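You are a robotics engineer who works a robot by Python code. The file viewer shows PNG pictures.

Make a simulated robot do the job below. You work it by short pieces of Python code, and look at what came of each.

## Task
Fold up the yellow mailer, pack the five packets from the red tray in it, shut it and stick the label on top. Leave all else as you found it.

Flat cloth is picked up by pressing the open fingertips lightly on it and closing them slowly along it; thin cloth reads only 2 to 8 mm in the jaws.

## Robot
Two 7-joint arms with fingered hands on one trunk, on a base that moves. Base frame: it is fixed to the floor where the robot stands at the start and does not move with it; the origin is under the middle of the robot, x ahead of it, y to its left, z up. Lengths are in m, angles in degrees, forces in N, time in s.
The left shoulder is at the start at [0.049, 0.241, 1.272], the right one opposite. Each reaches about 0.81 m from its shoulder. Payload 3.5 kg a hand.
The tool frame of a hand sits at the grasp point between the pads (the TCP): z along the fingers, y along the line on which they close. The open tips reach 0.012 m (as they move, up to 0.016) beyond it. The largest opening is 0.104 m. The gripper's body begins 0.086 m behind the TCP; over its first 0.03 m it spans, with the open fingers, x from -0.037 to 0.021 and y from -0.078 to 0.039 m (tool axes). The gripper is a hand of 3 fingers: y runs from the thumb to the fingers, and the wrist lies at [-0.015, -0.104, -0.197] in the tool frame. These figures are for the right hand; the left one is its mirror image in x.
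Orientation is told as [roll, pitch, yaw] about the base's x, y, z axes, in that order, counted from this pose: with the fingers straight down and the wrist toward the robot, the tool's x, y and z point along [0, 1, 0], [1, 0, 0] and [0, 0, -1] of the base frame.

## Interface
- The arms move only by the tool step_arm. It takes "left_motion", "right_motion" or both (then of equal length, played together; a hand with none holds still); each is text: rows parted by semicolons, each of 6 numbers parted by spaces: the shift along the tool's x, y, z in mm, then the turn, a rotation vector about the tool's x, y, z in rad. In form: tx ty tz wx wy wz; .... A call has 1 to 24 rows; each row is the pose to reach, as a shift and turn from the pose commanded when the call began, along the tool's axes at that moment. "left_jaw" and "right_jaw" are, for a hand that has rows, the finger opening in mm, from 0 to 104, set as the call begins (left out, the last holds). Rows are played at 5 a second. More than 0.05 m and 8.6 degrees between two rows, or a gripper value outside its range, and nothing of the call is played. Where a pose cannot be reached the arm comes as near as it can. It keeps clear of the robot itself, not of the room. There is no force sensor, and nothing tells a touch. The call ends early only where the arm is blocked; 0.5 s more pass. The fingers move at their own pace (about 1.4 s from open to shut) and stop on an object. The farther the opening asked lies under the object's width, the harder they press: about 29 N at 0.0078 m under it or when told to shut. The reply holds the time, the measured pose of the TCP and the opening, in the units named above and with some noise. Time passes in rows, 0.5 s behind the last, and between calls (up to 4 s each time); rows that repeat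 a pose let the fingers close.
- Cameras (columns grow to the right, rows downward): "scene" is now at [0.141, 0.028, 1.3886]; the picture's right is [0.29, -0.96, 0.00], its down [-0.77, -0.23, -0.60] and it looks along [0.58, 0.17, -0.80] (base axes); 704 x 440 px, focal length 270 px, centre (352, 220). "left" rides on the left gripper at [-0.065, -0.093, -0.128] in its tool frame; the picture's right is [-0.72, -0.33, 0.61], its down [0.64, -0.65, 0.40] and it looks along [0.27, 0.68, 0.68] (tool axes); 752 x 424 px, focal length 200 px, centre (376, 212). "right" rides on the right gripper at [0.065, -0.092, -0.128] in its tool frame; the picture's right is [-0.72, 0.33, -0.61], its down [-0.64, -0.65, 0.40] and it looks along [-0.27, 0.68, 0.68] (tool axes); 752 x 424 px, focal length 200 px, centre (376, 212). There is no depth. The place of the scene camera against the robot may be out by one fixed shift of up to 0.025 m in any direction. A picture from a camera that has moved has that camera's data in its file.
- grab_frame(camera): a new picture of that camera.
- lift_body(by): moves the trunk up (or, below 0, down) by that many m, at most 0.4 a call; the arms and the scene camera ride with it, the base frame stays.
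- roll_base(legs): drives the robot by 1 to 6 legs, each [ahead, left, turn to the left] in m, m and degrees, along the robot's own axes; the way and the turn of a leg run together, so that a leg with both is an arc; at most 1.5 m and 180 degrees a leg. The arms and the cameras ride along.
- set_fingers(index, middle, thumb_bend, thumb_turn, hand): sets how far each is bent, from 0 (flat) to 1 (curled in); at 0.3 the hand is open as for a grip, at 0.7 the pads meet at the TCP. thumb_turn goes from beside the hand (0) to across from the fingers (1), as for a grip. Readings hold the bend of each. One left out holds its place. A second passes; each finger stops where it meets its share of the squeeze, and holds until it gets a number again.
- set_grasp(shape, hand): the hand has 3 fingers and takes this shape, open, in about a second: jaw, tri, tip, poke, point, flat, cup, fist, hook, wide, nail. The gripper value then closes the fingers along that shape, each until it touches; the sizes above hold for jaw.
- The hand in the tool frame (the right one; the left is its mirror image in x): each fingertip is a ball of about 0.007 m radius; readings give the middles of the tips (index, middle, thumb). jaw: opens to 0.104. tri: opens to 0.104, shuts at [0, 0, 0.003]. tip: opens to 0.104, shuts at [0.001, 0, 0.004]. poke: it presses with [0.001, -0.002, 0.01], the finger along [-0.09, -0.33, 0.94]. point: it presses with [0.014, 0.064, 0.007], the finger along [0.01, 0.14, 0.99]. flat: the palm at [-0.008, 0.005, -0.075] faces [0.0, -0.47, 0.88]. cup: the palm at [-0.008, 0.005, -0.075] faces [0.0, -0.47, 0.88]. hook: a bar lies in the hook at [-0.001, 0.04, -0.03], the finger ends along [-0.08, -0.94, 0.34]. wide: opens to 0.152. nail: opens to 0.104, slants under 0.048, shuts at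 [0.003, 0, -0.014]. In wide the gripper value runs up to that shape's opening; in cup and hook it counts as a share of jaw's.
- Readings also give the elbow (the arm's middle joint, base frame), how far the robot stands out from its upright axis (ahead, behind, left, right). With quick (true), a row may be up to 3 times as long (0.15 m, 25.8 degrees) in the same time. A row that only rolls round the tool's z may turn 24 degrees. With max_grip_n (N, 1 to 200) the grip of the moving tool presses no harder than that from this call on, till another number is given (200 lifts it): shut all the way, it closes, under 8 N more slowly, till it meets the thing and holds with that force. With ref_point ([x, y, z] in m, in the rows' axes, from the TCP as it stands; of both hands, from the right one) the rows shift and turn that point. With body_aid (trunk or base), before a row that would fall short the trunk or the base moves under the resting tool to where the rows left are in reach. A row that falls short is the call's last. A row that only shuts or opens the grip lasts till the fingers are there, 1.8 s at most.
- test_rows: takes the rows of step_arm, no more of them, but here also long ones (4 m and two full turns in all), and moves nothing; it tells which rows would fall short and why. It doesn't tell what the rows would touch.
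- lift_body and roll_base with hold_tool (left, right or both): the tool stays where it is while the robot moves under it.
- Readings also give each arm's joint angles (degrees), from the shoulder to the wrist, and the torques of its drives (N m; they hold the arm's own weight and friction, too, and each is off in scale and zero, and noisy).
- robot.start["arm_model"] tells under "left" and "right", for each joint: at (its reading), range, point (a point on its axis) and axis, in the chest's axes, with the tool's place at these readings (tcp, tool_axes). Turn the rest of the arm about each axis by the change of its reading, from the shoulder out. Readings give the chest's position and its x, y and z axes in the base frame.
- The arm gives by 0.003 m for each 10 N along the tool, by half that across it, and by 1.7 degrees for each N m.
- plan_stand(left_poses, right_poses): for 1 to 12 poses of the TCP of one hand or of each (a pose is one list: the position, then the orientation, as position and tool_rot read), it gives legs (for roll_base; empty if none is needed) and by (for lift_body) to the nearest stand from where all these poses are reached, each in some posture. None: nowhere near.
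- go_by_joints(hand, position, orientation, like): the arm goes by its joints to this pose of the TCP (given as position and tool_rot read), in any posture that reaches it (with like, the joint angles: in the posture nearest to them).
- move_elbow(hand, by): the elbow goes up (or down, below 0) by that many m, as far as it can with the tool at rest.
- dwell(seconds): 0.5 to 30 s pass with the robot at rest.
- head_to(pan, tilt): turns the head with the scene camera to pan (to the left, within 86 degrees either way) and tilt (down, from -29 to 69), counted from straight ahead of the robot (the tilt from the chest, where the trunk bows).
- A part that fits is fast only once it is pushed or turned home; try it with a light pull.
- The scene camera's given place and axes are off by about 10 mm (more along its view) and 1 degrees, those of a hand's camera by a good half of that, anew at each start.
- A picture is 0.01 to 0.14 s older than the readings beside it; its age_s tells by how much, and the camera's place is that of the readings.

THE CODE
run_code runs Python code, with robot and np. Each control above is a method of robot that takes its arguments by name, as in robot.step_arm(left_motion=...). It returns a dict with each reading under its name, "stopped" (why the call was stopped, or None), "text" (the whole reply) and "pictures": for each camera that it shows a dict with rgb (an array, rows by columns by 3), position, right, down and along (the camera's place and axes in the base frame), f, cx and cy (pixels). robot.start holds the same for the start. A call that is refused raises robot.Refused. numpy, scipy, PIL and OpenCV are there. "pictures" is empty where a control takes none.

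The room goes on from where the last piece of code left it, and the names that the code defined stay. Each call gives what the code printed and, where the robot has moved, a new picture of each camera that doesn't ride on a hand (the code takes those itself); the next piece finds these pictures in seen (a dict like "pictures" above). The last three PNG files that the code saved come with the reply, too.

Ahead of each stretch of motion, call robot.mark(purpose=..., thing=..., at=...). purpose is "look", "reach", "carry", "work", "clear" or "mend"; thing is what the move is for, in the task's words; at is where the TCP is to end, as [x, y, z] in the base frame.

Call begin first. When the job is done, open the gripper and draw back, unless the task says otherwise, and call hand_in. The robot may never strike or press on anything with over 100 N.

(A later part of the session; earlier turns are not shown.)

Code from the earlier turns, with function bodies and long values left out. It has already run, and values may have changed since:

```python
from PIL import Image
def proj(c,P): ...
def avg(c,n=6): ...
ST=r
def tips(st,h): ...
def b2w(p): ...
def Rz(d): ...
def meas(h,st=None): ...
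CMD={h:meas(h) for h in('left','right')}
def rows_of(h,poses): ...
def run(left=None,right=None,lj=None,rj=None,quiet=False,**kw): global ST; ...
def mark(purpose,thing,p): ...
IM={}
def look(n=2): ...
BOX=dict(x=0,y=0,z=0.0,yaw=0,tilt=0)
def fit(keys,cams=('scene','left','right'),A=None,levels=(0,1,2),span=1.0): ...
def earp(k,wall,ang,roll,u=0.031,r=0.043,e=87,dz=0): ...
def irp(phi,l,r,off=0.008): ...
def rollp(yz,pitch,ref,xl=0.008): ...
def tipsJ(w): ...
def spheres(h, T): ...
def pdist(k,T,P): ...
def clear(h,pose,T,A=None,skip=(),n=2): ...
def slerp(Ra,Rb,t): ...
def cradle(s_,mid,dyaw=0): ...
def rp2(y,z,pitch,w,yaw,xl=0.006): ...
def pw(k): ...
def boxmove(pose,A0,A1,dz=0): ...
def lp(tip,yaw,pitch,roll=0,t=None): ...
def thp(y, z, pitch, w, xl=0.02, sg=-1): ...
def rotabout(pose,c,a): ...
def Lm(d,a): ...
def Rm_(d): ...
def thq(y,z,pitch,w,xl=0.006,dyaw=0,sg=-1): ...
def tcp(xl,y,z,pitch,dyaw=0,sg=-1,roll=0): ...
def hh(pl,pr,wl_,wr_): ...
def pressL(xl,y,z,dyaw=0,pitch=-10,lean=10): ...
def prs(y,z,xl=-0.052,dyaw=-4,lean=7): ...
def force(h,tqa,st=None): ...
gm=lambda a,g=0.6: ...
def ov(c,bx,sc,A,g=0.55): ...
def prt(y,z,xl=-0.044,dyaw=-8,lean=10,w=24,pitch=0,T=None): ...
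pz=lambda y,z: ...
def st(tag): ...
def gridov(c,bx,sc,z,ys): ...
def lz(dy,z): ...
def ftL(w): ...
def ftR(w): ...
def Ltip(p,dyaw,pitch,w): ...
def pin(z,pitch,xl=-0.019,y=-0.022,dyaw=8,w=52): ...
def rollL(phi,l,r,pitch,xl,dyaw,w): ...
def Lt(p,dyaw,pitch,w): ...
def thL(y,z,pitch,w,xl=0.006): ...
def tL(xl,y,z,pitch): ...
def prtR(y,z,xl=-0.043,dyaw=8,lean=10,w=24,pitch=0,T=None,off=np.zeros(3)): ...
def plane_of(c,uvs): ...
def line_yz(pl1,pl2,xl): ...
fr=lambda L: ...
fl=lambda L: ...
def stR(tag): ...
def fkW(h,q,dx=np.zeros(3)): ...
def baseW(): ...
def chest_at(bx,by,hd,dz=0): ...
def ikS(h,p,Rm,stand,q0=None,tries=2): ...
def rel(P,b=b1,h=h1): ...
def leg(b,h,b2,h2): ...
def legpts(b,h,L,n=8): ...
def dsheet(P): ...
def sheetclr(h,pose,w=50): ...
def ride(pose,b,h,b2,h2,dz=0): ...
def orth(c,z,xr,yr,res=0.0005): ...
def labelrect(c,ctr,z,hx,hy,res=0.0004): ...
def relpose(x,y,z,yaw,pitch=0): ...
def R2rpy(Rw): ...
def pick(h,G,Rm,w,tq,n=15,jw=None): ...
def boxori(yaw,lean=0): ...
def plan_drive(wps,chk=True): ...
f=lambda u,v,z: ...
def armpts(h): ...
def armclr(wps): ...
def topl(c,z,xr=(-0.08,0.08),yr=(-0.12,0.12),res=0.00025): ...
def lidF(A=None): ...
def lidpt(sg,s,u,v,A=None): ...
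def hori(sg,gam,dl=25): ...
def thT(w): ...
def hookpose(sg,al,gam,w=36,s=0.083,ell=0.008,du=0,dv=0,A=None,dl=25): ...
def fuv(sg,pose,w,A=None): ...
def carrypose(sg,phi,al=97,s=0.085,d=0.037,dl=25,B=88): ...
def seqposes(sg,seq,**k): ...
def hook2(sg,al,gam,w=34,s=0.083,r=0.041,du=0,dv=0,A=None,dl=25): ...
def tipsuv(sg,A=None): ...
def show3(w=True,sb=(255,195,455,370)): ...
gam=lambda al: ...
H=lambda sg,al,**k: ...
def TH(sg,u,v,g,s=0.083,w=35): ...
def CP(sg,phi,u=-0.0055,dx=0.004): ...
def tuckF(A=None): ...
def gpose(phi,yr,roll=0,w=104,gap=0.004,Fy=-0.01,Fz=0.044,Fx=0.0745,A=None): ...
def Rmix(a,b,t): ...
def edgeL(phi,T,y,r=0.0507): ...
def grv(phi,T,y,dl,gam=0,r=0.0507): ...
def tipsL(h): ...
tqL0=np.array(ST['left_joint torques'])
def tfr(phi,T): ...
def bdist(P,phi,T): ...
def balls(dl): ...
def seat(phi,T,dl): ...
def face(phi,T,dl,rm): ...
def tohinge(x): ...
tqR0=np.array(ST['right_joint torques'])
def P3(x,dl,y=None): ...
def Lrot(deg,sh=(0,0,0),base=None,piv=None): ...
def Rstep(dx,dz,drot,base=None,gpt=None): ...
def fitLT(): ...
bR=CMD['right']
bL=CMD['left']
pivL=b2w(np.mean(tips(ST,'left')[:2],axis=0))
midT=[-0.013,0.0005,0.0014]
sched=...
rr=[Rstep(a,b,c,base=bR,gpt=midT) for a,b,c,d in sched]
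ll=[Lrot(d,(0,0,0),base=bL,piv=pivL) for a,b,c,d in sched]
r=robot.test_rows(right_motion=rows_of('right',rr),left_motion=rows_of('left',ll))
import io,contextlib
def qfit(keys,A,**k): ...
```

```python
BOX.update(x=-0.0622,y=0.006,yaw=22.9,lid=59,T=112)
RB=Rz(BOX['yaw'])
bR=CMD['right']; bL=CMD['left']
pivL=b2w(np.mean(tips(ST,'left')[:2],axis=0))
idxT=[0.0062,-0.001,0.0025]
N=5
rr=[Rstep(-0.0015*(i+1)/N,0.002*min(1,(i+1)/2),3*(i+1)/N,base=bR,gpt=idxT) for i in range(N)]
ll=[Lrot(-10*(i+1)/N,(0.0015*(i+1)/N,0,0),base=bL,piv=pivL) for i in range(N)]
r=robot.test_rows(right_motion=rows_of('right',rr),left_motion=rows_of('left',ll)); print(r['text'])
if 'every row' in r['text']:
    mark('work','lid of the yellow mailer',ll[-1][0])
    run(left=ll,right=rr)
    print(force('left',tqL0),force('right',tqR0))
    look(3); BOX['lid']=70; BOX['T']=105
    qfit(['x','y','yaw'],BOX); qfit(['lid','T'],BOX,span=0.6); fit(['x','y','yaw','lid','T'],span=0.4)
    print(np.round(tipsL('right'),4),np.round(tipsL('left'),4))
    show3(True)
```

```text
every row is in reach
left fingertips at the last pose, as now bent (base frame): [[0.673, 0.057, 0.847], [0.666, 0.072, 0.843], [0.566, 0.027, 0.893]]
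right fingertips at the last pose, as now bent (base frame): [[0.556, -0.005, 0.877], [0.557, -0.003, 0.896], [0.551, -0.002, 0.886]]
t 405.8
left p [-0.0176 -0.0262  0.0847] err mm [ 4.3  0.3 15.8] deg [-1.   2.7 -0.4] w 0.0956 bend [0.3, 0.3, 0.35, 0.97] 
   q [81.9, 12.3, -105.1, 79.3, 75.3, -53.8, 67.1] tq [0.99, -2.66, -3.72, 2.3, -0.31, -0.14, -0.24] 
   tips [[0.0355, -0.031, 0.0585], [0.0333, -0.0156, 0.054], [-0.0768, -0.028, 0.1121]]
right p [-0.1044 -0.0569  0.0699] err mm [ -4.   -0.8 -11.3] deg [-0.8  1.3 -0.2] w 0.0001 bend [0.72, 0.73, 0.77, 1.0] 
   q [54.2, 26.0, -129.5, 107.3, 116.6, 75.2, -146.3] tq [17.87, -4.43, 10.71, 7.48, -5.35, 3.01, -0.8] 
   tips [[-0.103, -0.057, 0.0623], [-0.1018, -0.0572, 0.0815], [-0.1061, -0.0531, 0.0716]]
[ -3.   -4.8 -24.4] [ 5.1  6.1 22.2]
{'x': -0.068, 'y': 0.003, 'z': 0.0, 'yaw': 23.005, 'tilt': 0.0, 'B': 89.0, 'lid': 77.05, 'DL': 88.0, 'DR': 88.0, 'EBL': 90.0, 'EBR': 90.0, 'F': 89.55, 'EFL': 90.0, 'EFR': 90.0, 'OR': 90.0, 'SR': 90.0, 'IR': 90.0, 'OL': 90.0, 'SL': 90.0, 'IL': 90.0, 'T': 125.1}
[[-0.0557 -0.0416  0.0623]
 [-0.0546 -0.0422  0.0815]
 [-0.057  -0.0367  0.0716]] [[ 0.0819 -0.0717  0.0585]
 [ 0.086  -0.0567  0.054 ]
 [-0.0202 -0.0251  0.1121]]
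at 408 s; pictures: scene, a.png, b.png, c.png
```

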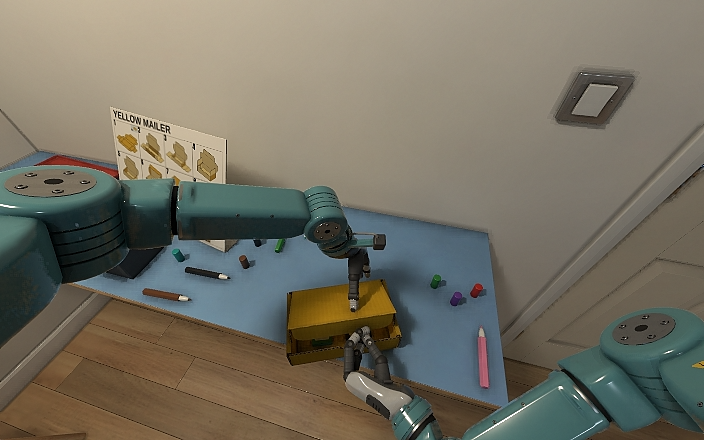

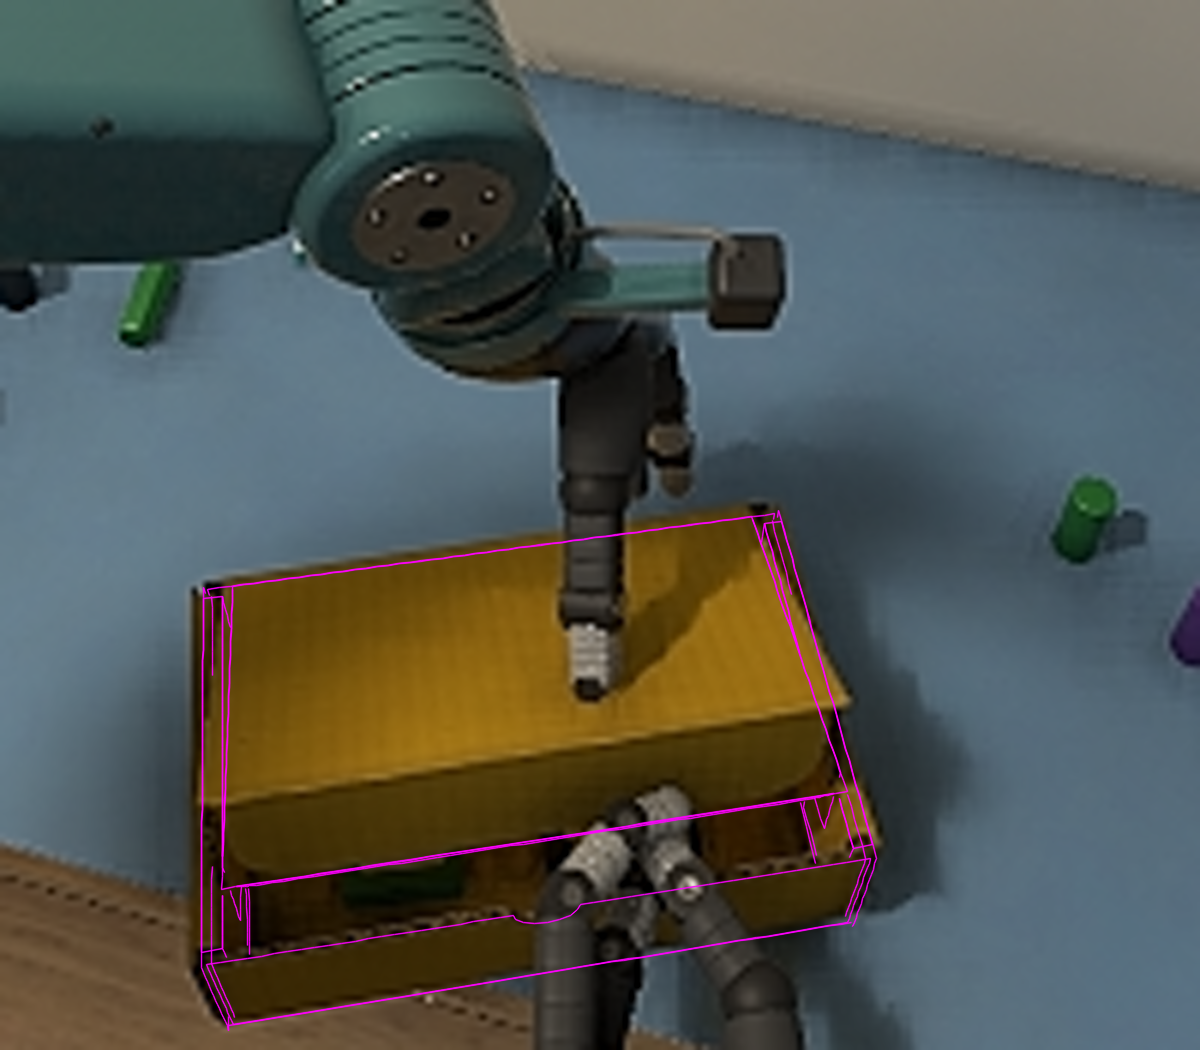

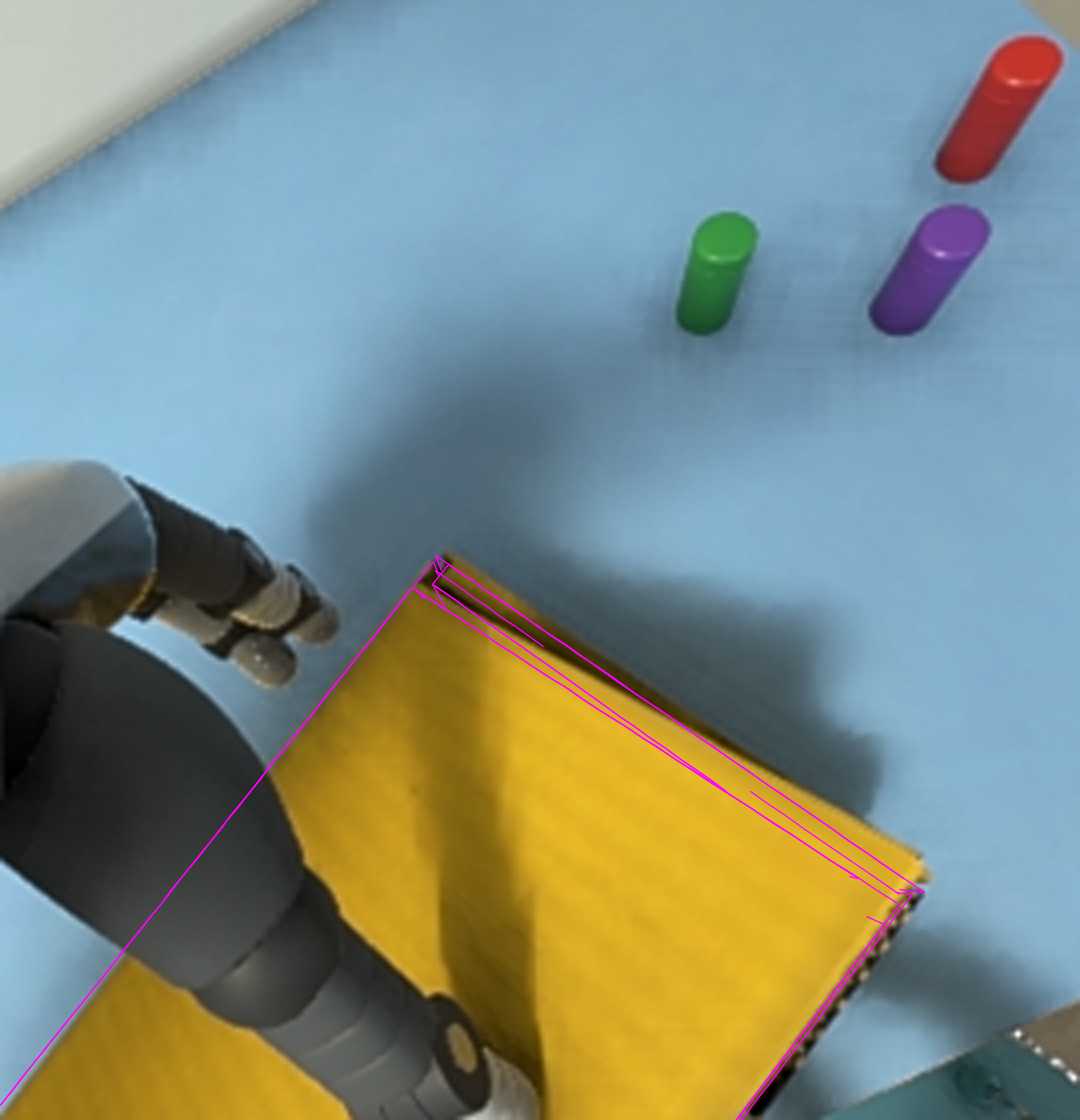

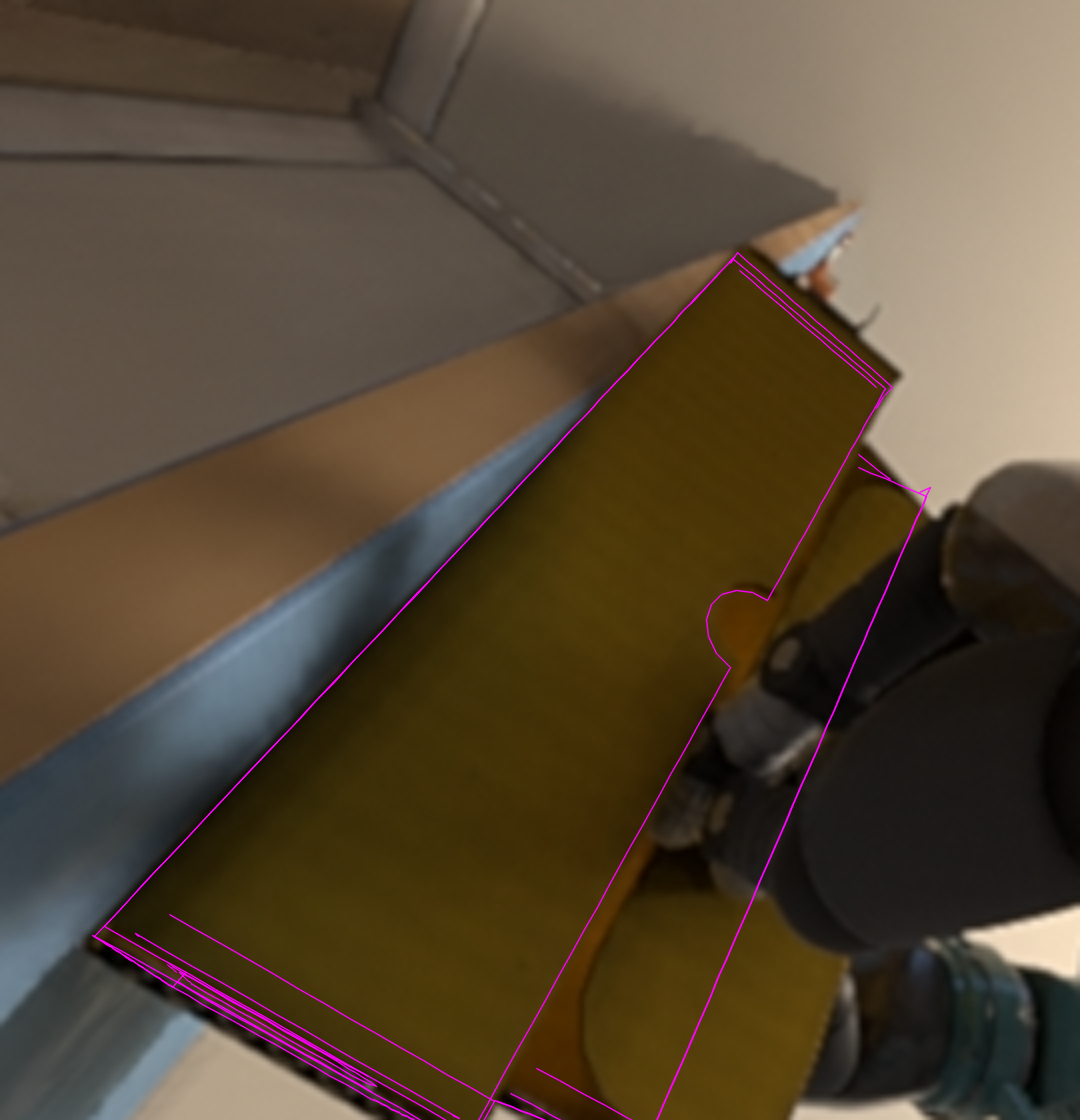

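```python
for l0,T0 in [(62,112),(64,115),(63,108)]:
    A=dict(BOX); A['lid']=l0; A['T']=T0
    qfit(['lid','T'],A,span=0.4); qfit(['x','y','yaw','lid','T'],A,span=0.3)
    print({k:round(float(A[k]),4) for k in ['x','y','yaw','lid','T']})
BOX.update(A)
ph_=180-BOX['B']-BOX['lid']
print(np.round(tipsL('right'),4),np.round(tipsL('left'),4), np.round(edgeL(ph_,BOX['T'],0),4))
print(ST['right_fingertips'])
c_=avg('right',8) if False else None
show3(True)
im=IM['right']['rgb'].astype(np.float32)
print(im.shape, im.max())
uv=proj(IM['right'],meas('right')[0]); print(uv)
u0,v0=np.array(uv).ravel()[:2].astype(int)
crop=im[v0-45:v0+45,u0-55:u0+55]
crop=np.clip((crop/255.)**0.6*255*1.3,0,255).astype(np.uint8)
Image.fromarray(crop).resize((1100,900),Image.BICUBIC).save('b.png')
```

```text
{'x': -0.0688, 'y': 0.0034, 'yaw': 23.18, 'lid': 61.25, 'T': 116.2}
{'x': -0.0678, 'y': 0.0034, 'yaw': 22.97, 'lid': 61.45, 'T': 115.45}
{'x': -0.0682, 'y': 0.002, 'yaw': 22.795, 'lid': 60.9, 'T': 115.65}
[[-0.0549 -0.0409  0.0623]
 [-0.0539 -0.0415  0.0815]
 [-0.0562 -0.0361  0.0716]] [[ 0.0828 -0.0706  0.0585]
 [ 0.0868 -0.0555  0.054 ]
 [-0.0195 -0.0243  0.1121]] [-0.0453  0.      0.0695]
[[0.0074, -0.0005, 0.0023], [-0.0118, -0.001, 0.0009], [-0.0016, 0.0041, -0.0009]]
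(424, 752, 3) 255.0
[366.9732 255.5822]
at 408 s; pictures: a.png, c.png, b.png
```

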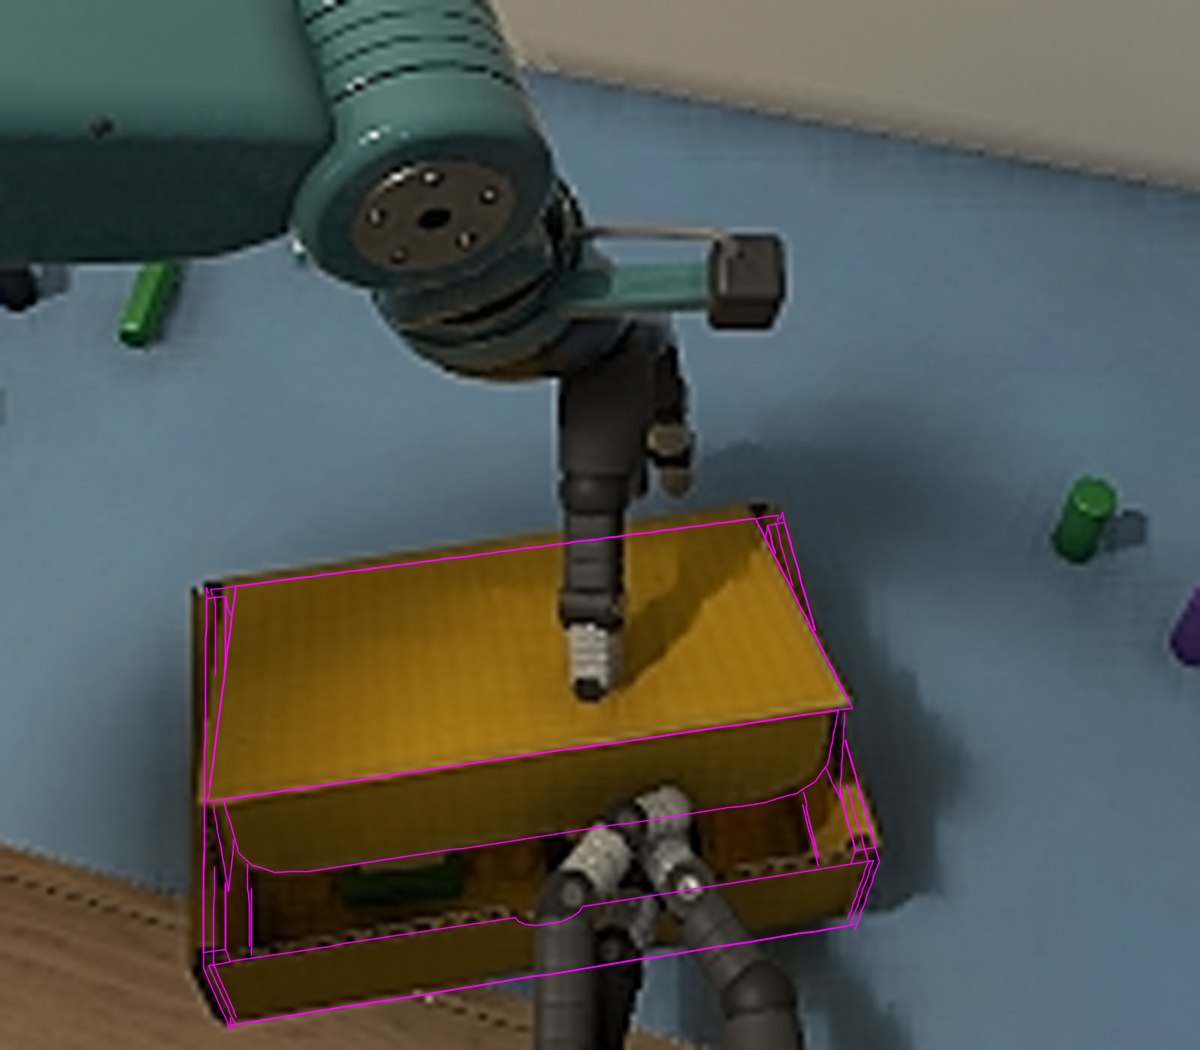

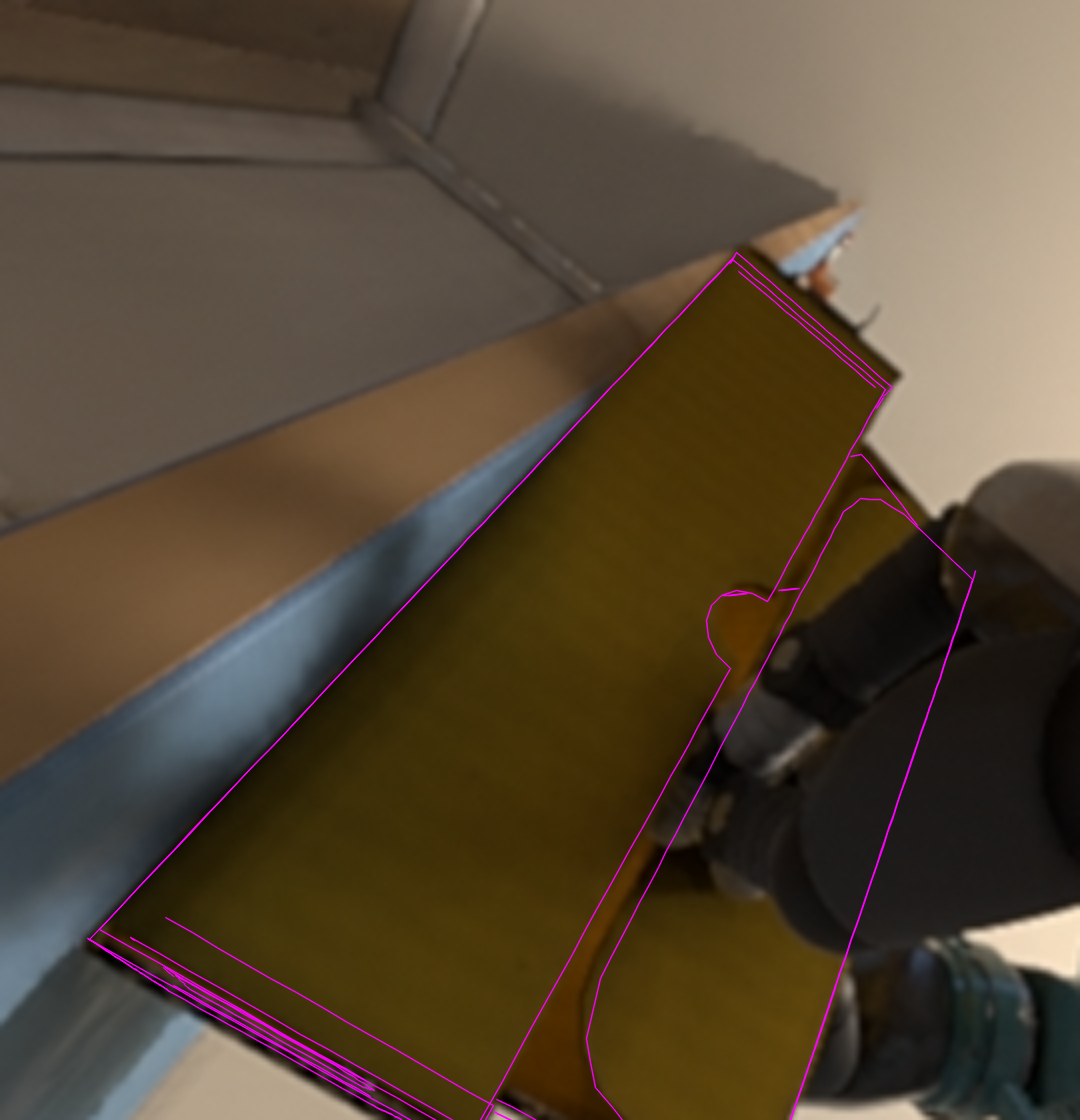

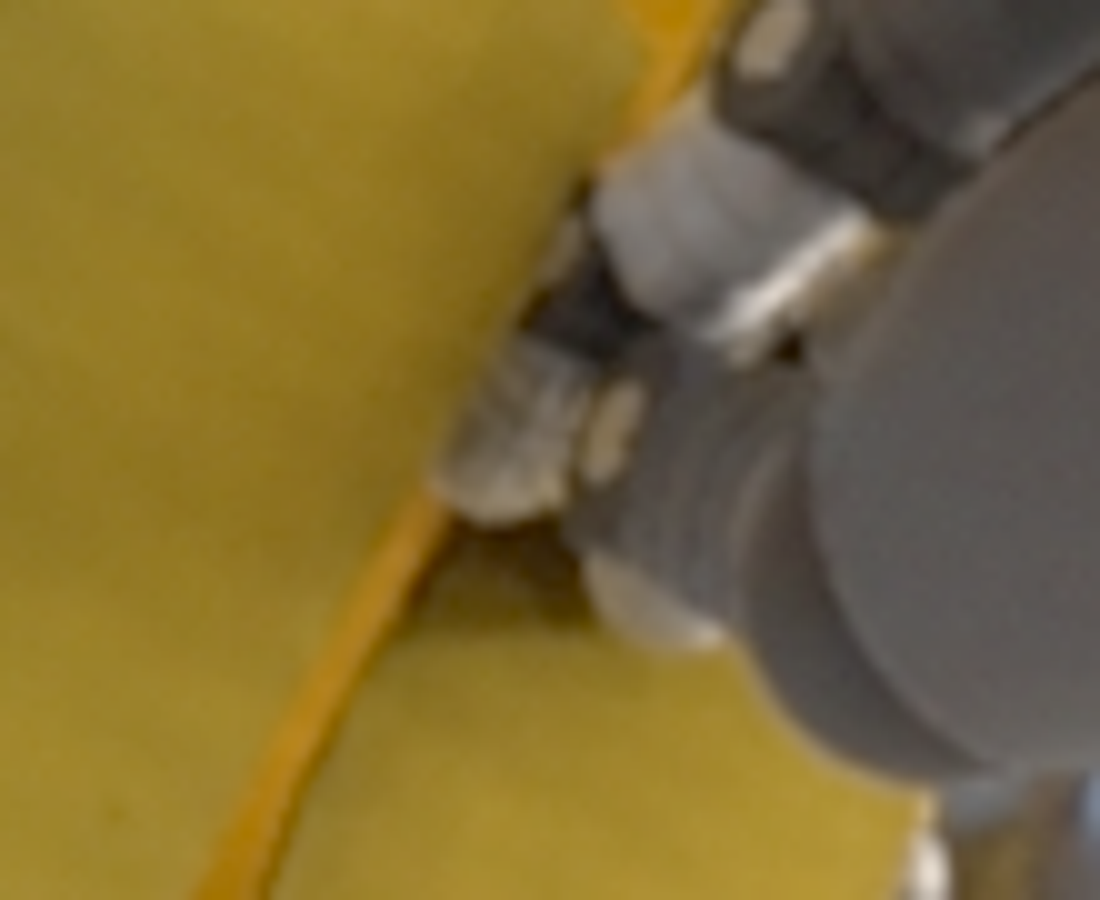

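```python
RB=Rz(BOX['yaw'])
bR=CMD['right']; bL=CMD['left']
pivL=bL[0]+bL[1]@np.array([0.0025,0.058,0.004])
midT=[-0.0118,-0.001,0.0009]
sch=[(0,0,0,2),(0.0005,0,-4,4),(0.001,0.0005,-8,4),(0.0018,0.001,-12,4),(0.0025,0.0015,-15,4)]
rr=[Rstep(a,b,c,base=bR,gpt=midT) for a,b,c,d in sch]
ll=[Lrot(d,(0,0,0),base=bL,piv=pivL) for a,b,c,d in sch]
r=robot.test_rows(right_motion=rows_of('right',rr),left_motion=rows_of('left',ll)); print(r['text'])
if 'every row' in r['text']:
    mark('work','tuck flap of the yellow mailer',rr[-1][0])
    run(left=ll,right=rr)
    print(force('left',tqL0),force('right',tqR0))
    look(3)
    qfit(['x','y','yaw'],BOX)
    for l0,T0 in [(62,112),(64,104),(66,108),(63,100)]:
        A=dict(BOX); A['lid']=l0; A['T']=T0
        qfit(['lid','T'],A,span=0.4); qfit(['x','y','yaw','lid','T'],A,span=0.3)
        print({k:round(float(A[k]),4) for k in ['x','y','yaw','lid','T']})
        if l0==64: A64=A
    BOX.update(A64)
    print(np.round(tipsL('right'),4),np.round(tipsL('left'),4),np.round(edgeL(91-BOX['lid'],BOX['T'],0),4))
    show3(True)
```

```text
every row is in reach
left fingertips at the last pose, as now bent (base frame): [[0.673, 0.057, 0.848], [0.666, 0.072, 0.843], [0.565, 0.029, 0.904]]
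right fingertips at the last pose, as now bent (base frame): [[0.554, -0.005, 0.878], [0.558, -0.003, 0.897], [0.551, -0.002, 0.888]]
t 411.4
left p [-0.0196 -0.0257  0.0779] err mm [0.6 0.1 5.6] deg [-0.2  0.7 -0.1] w 0.0942 bend [0.28, 0.3, 0.36, 0.98] 
   q [80.6, 12.1, -104.3, 77.0, 77.4, -54.0, 64.6] tq [7.33, -0.92, 3.14, 2.09, 0.28, 0.08, -0.07] 
   tips [[0.0367, -0.0299, 0.0503], [0.0304, -0.0152, 0.0455], [-0.0729, -0.0242, 0.1027]]
right p [-0.1043 -0.0557  0.0825] err mm [-3.6  0.5 -1.1] deg [0.1 0.2 0.3] w 0.0001 bend [0.72, 0.72, 0.77, 1.0] 
   q [60.7, 29.9, -126.3, 118.9, 134.0, 67.6, -150.0] tq [11.52, 0.73, 5.37, 3.2, -1.38, 1.07, -0.06] 
   tips [[-0.1029, -0.056, 0.0756], [-0.0993, -0.055, 0.0932], [-0.1057, -0.0518, 0.0842]]
[-3.8 -1.  -6. ] [6.8 2.7 1.7]
{'x': -0.0621, 'y': 0.0079, 'yaw': 27.17, 'lid': 67.25, 'T': 137.05}
{'x': -0.0625, 'y': 0.0079, 'yaw': 27.205, 'lid': 67.15, 'T': 95.6}
{'x': -0.0625, 'y': 0.0079, 'yaw': 27.17, 'lid': 66.75, 'T': 95.55}
{'x': -0.0625, 'y': 0.0079, 'yaw': 27.17, 'lid': 66.75, 'T': 95.5}
[[-0.0652 -0.0383  0.0756]
 [-0.0615 -0.0392  0.0932]
 [-0.0657 -0.0333  0.0842]] [[ 0.0709 -0.079   0.0503]
 [ 0.0721 -0.063   0.0455]
 [-0.0239 -0.0238  0.1027]] [-0.0633  0.      0.06  ]
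at 413 s; pictures: scene, a.png, b.png, c.png
```

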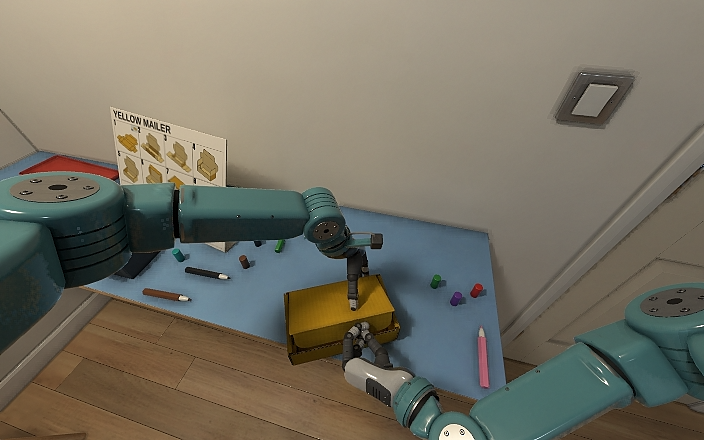

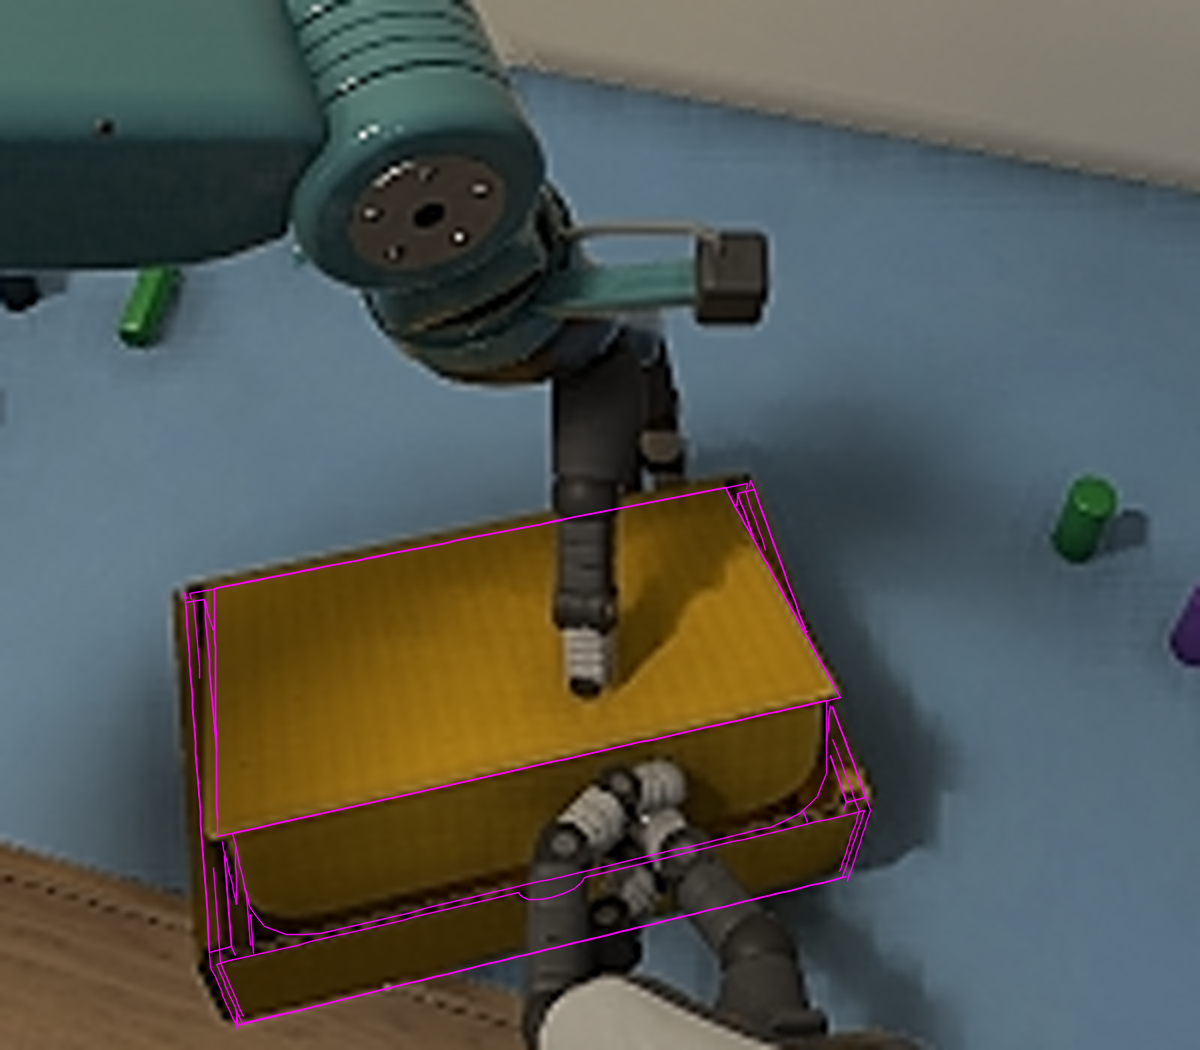

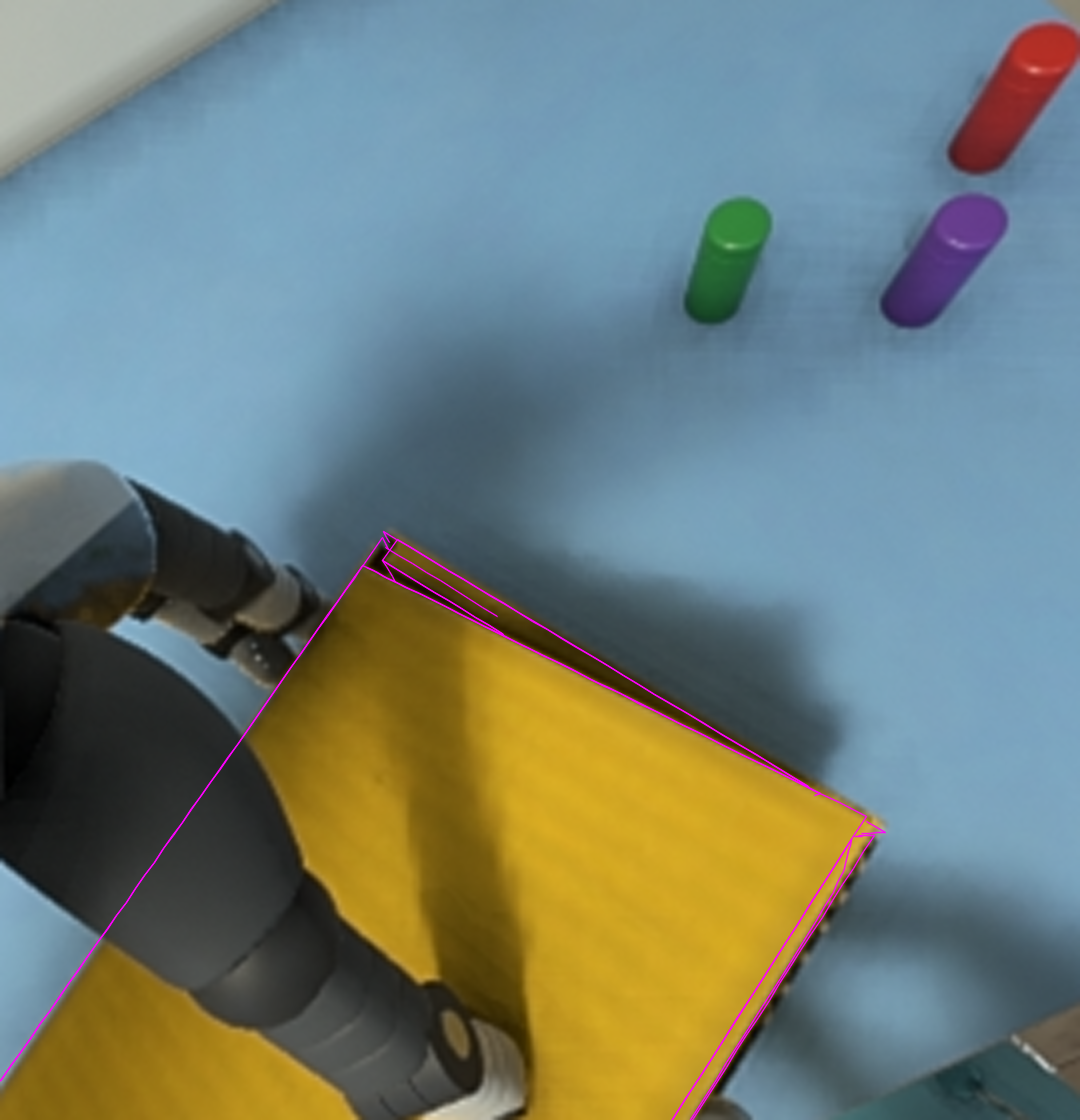

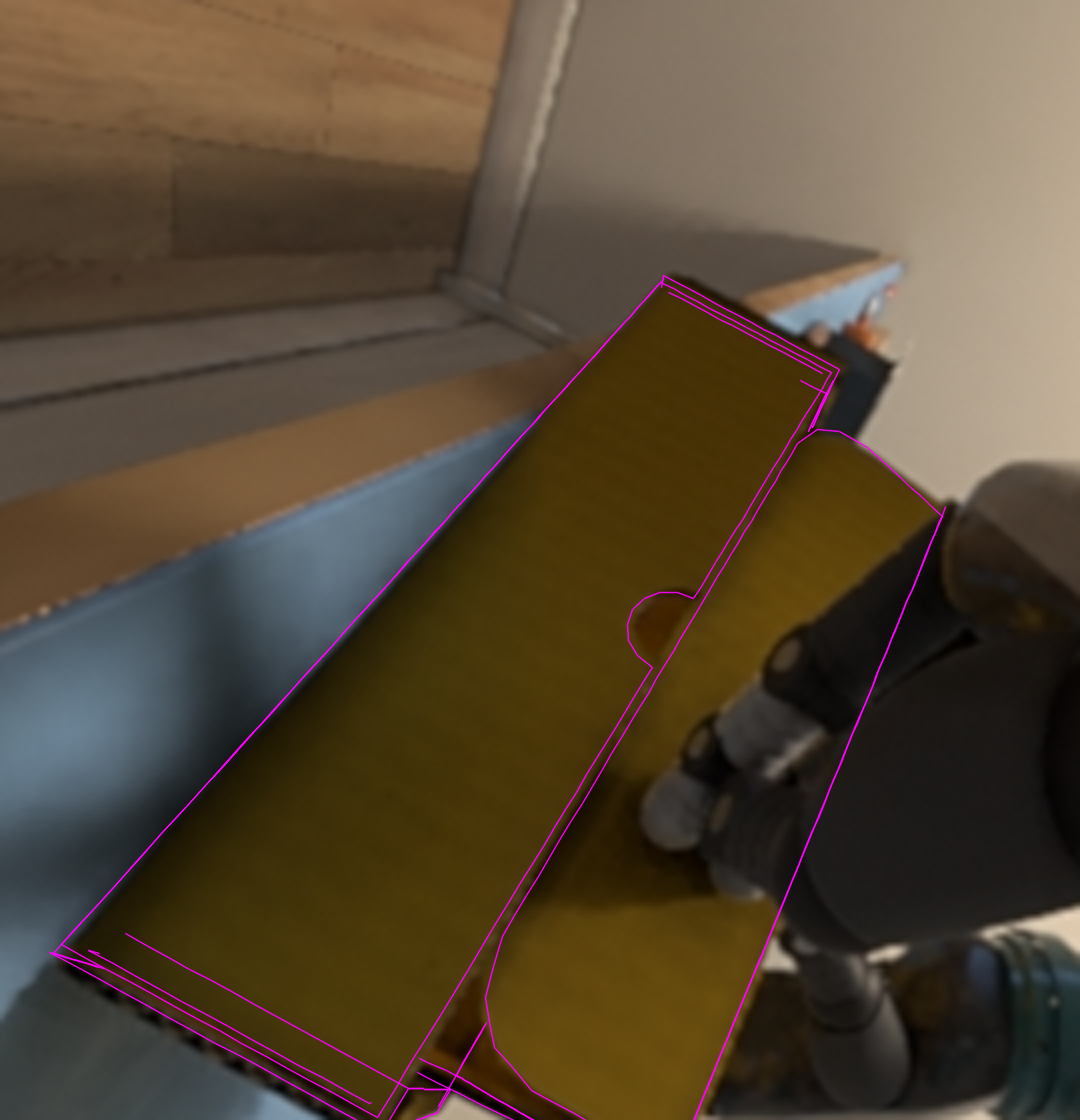

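```python
RB=Rz(BOX['yaw'])
bR=CMD['right']; bL=CMD['left']
pivL=b2w(np.mean(tips(ST,'left')[:2],axis=0))
sch=[(0.0005,0,5,0.3),(0.001,0,10,0),(0.001,-0.0005,12,-1.5),(0.001,-0.001,12,-3.3),(0.0005,-0.001,12,-5.2)]
rr=[Rstep(a,b,c,base=bR,gpt=midT) for a,b,c,d in sch]
ll=[Lrot(d,(0,0,0),base=bL,piv=pivL) for a,b,c,d in sch]
r=robot.test_rows(right_motion=rows_of('right',rr),left_motion=rows_of('left',ll)); print(r['text'])
if 'every row' in r['text']:
    mark('work','tuck flap of the yellow mailer',rr[-1][0])
    run(left=ll,right=rr)
    print(force('left',tqL0),force('right',tqR0))
    look(3)
    qfit(['x','y','yaw'],BOX)
    BOX['lid']=71;BOX['T']=103
    qfit(['lid'],BOX,span=0.5); qfit(['x','y','yaw','lid'],BOX,span=0.3)
    print({k:round(float(BOX[k]),4) for k in ['x','y','yaw','lid','T']})
    print(np.round(tipsL('right'),4),np.round(tipsL('left'),4),np.round(edgeL(91-BOX['lid'],BOX['T'],0),4))
    show3(False)
```

```text
every row is in reach
left fingertips at the last pose, as now bent (base frame): [[0.673, 0.057, 0.847], [0.666, 0.072, 0.843], [0.568, 0.026, 0.891]]
right fingertips at the last pose, as now bent (base frame): [[0.558, -0.003, 0.878], [0.559, -0.003, 0.896], [0.553, 0.0, 0.886]]
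t 416.8
left p [-0.0164 -0.0258  0.0755] err mm [5.6 0.9 7.8] deg [-0.3  0.4  0.1] w 0.0943 bend [0.31, 0.3, 0.38, 0.97] 
   q [81.4, 12.5, -106.5, 81.5, 68.8, -53.0, 72.4] tq [5.18, -2.71, 2.4, 4.06, 1.37, -0.12, -0.12] 
   tips [[0.0361, -0.0296, 0.053], [0.0362, -0.0138, 0.048], [-0.0713, -0.0292, 0.0966]]
right p [-0.1043 -0.0558  0.0794] err mm [-6.  -0.9 -2.4] deg [0.1 0.6 0.5] w 0.0001 bend [0.72, 0.73, 0.77, 1.0] 
   q [55.0, 27.8, -127.8, 110.4, 117.7, 72.6, -146.3] tq [12.81, 0.27, 6.41, 3.27, -1.57, 1.67, -0.17] 
   tips [[-0.1017, -0.0554, 0.0729], [-0.1012, -0.0562, 0.0909], [-0.1059, -0.0521, 0.0812]]
[-8.8 -2.8 -6.1] [8.5 3.6 3.7]
{'x': -0.0625, 'y': 0.0067, 'yaw': 27.065, 'lid': 70.7, 'T': 103.0}
[[-0.0631 -0.0375  0.0729]
 [-0.0631 -0.0384  0.0909]
 [-0.0654 -0.0326  0.0812]] [[ 0.0713 -0.0772  0.053 ]
 [ 0.0785 -0.0632  0.048 ]
 [-0.0241 -0.028   0.0966]] [-0.0567  0.      0.0508]
at 419 s; pictures: scene, a.png, b.png, c.png
```

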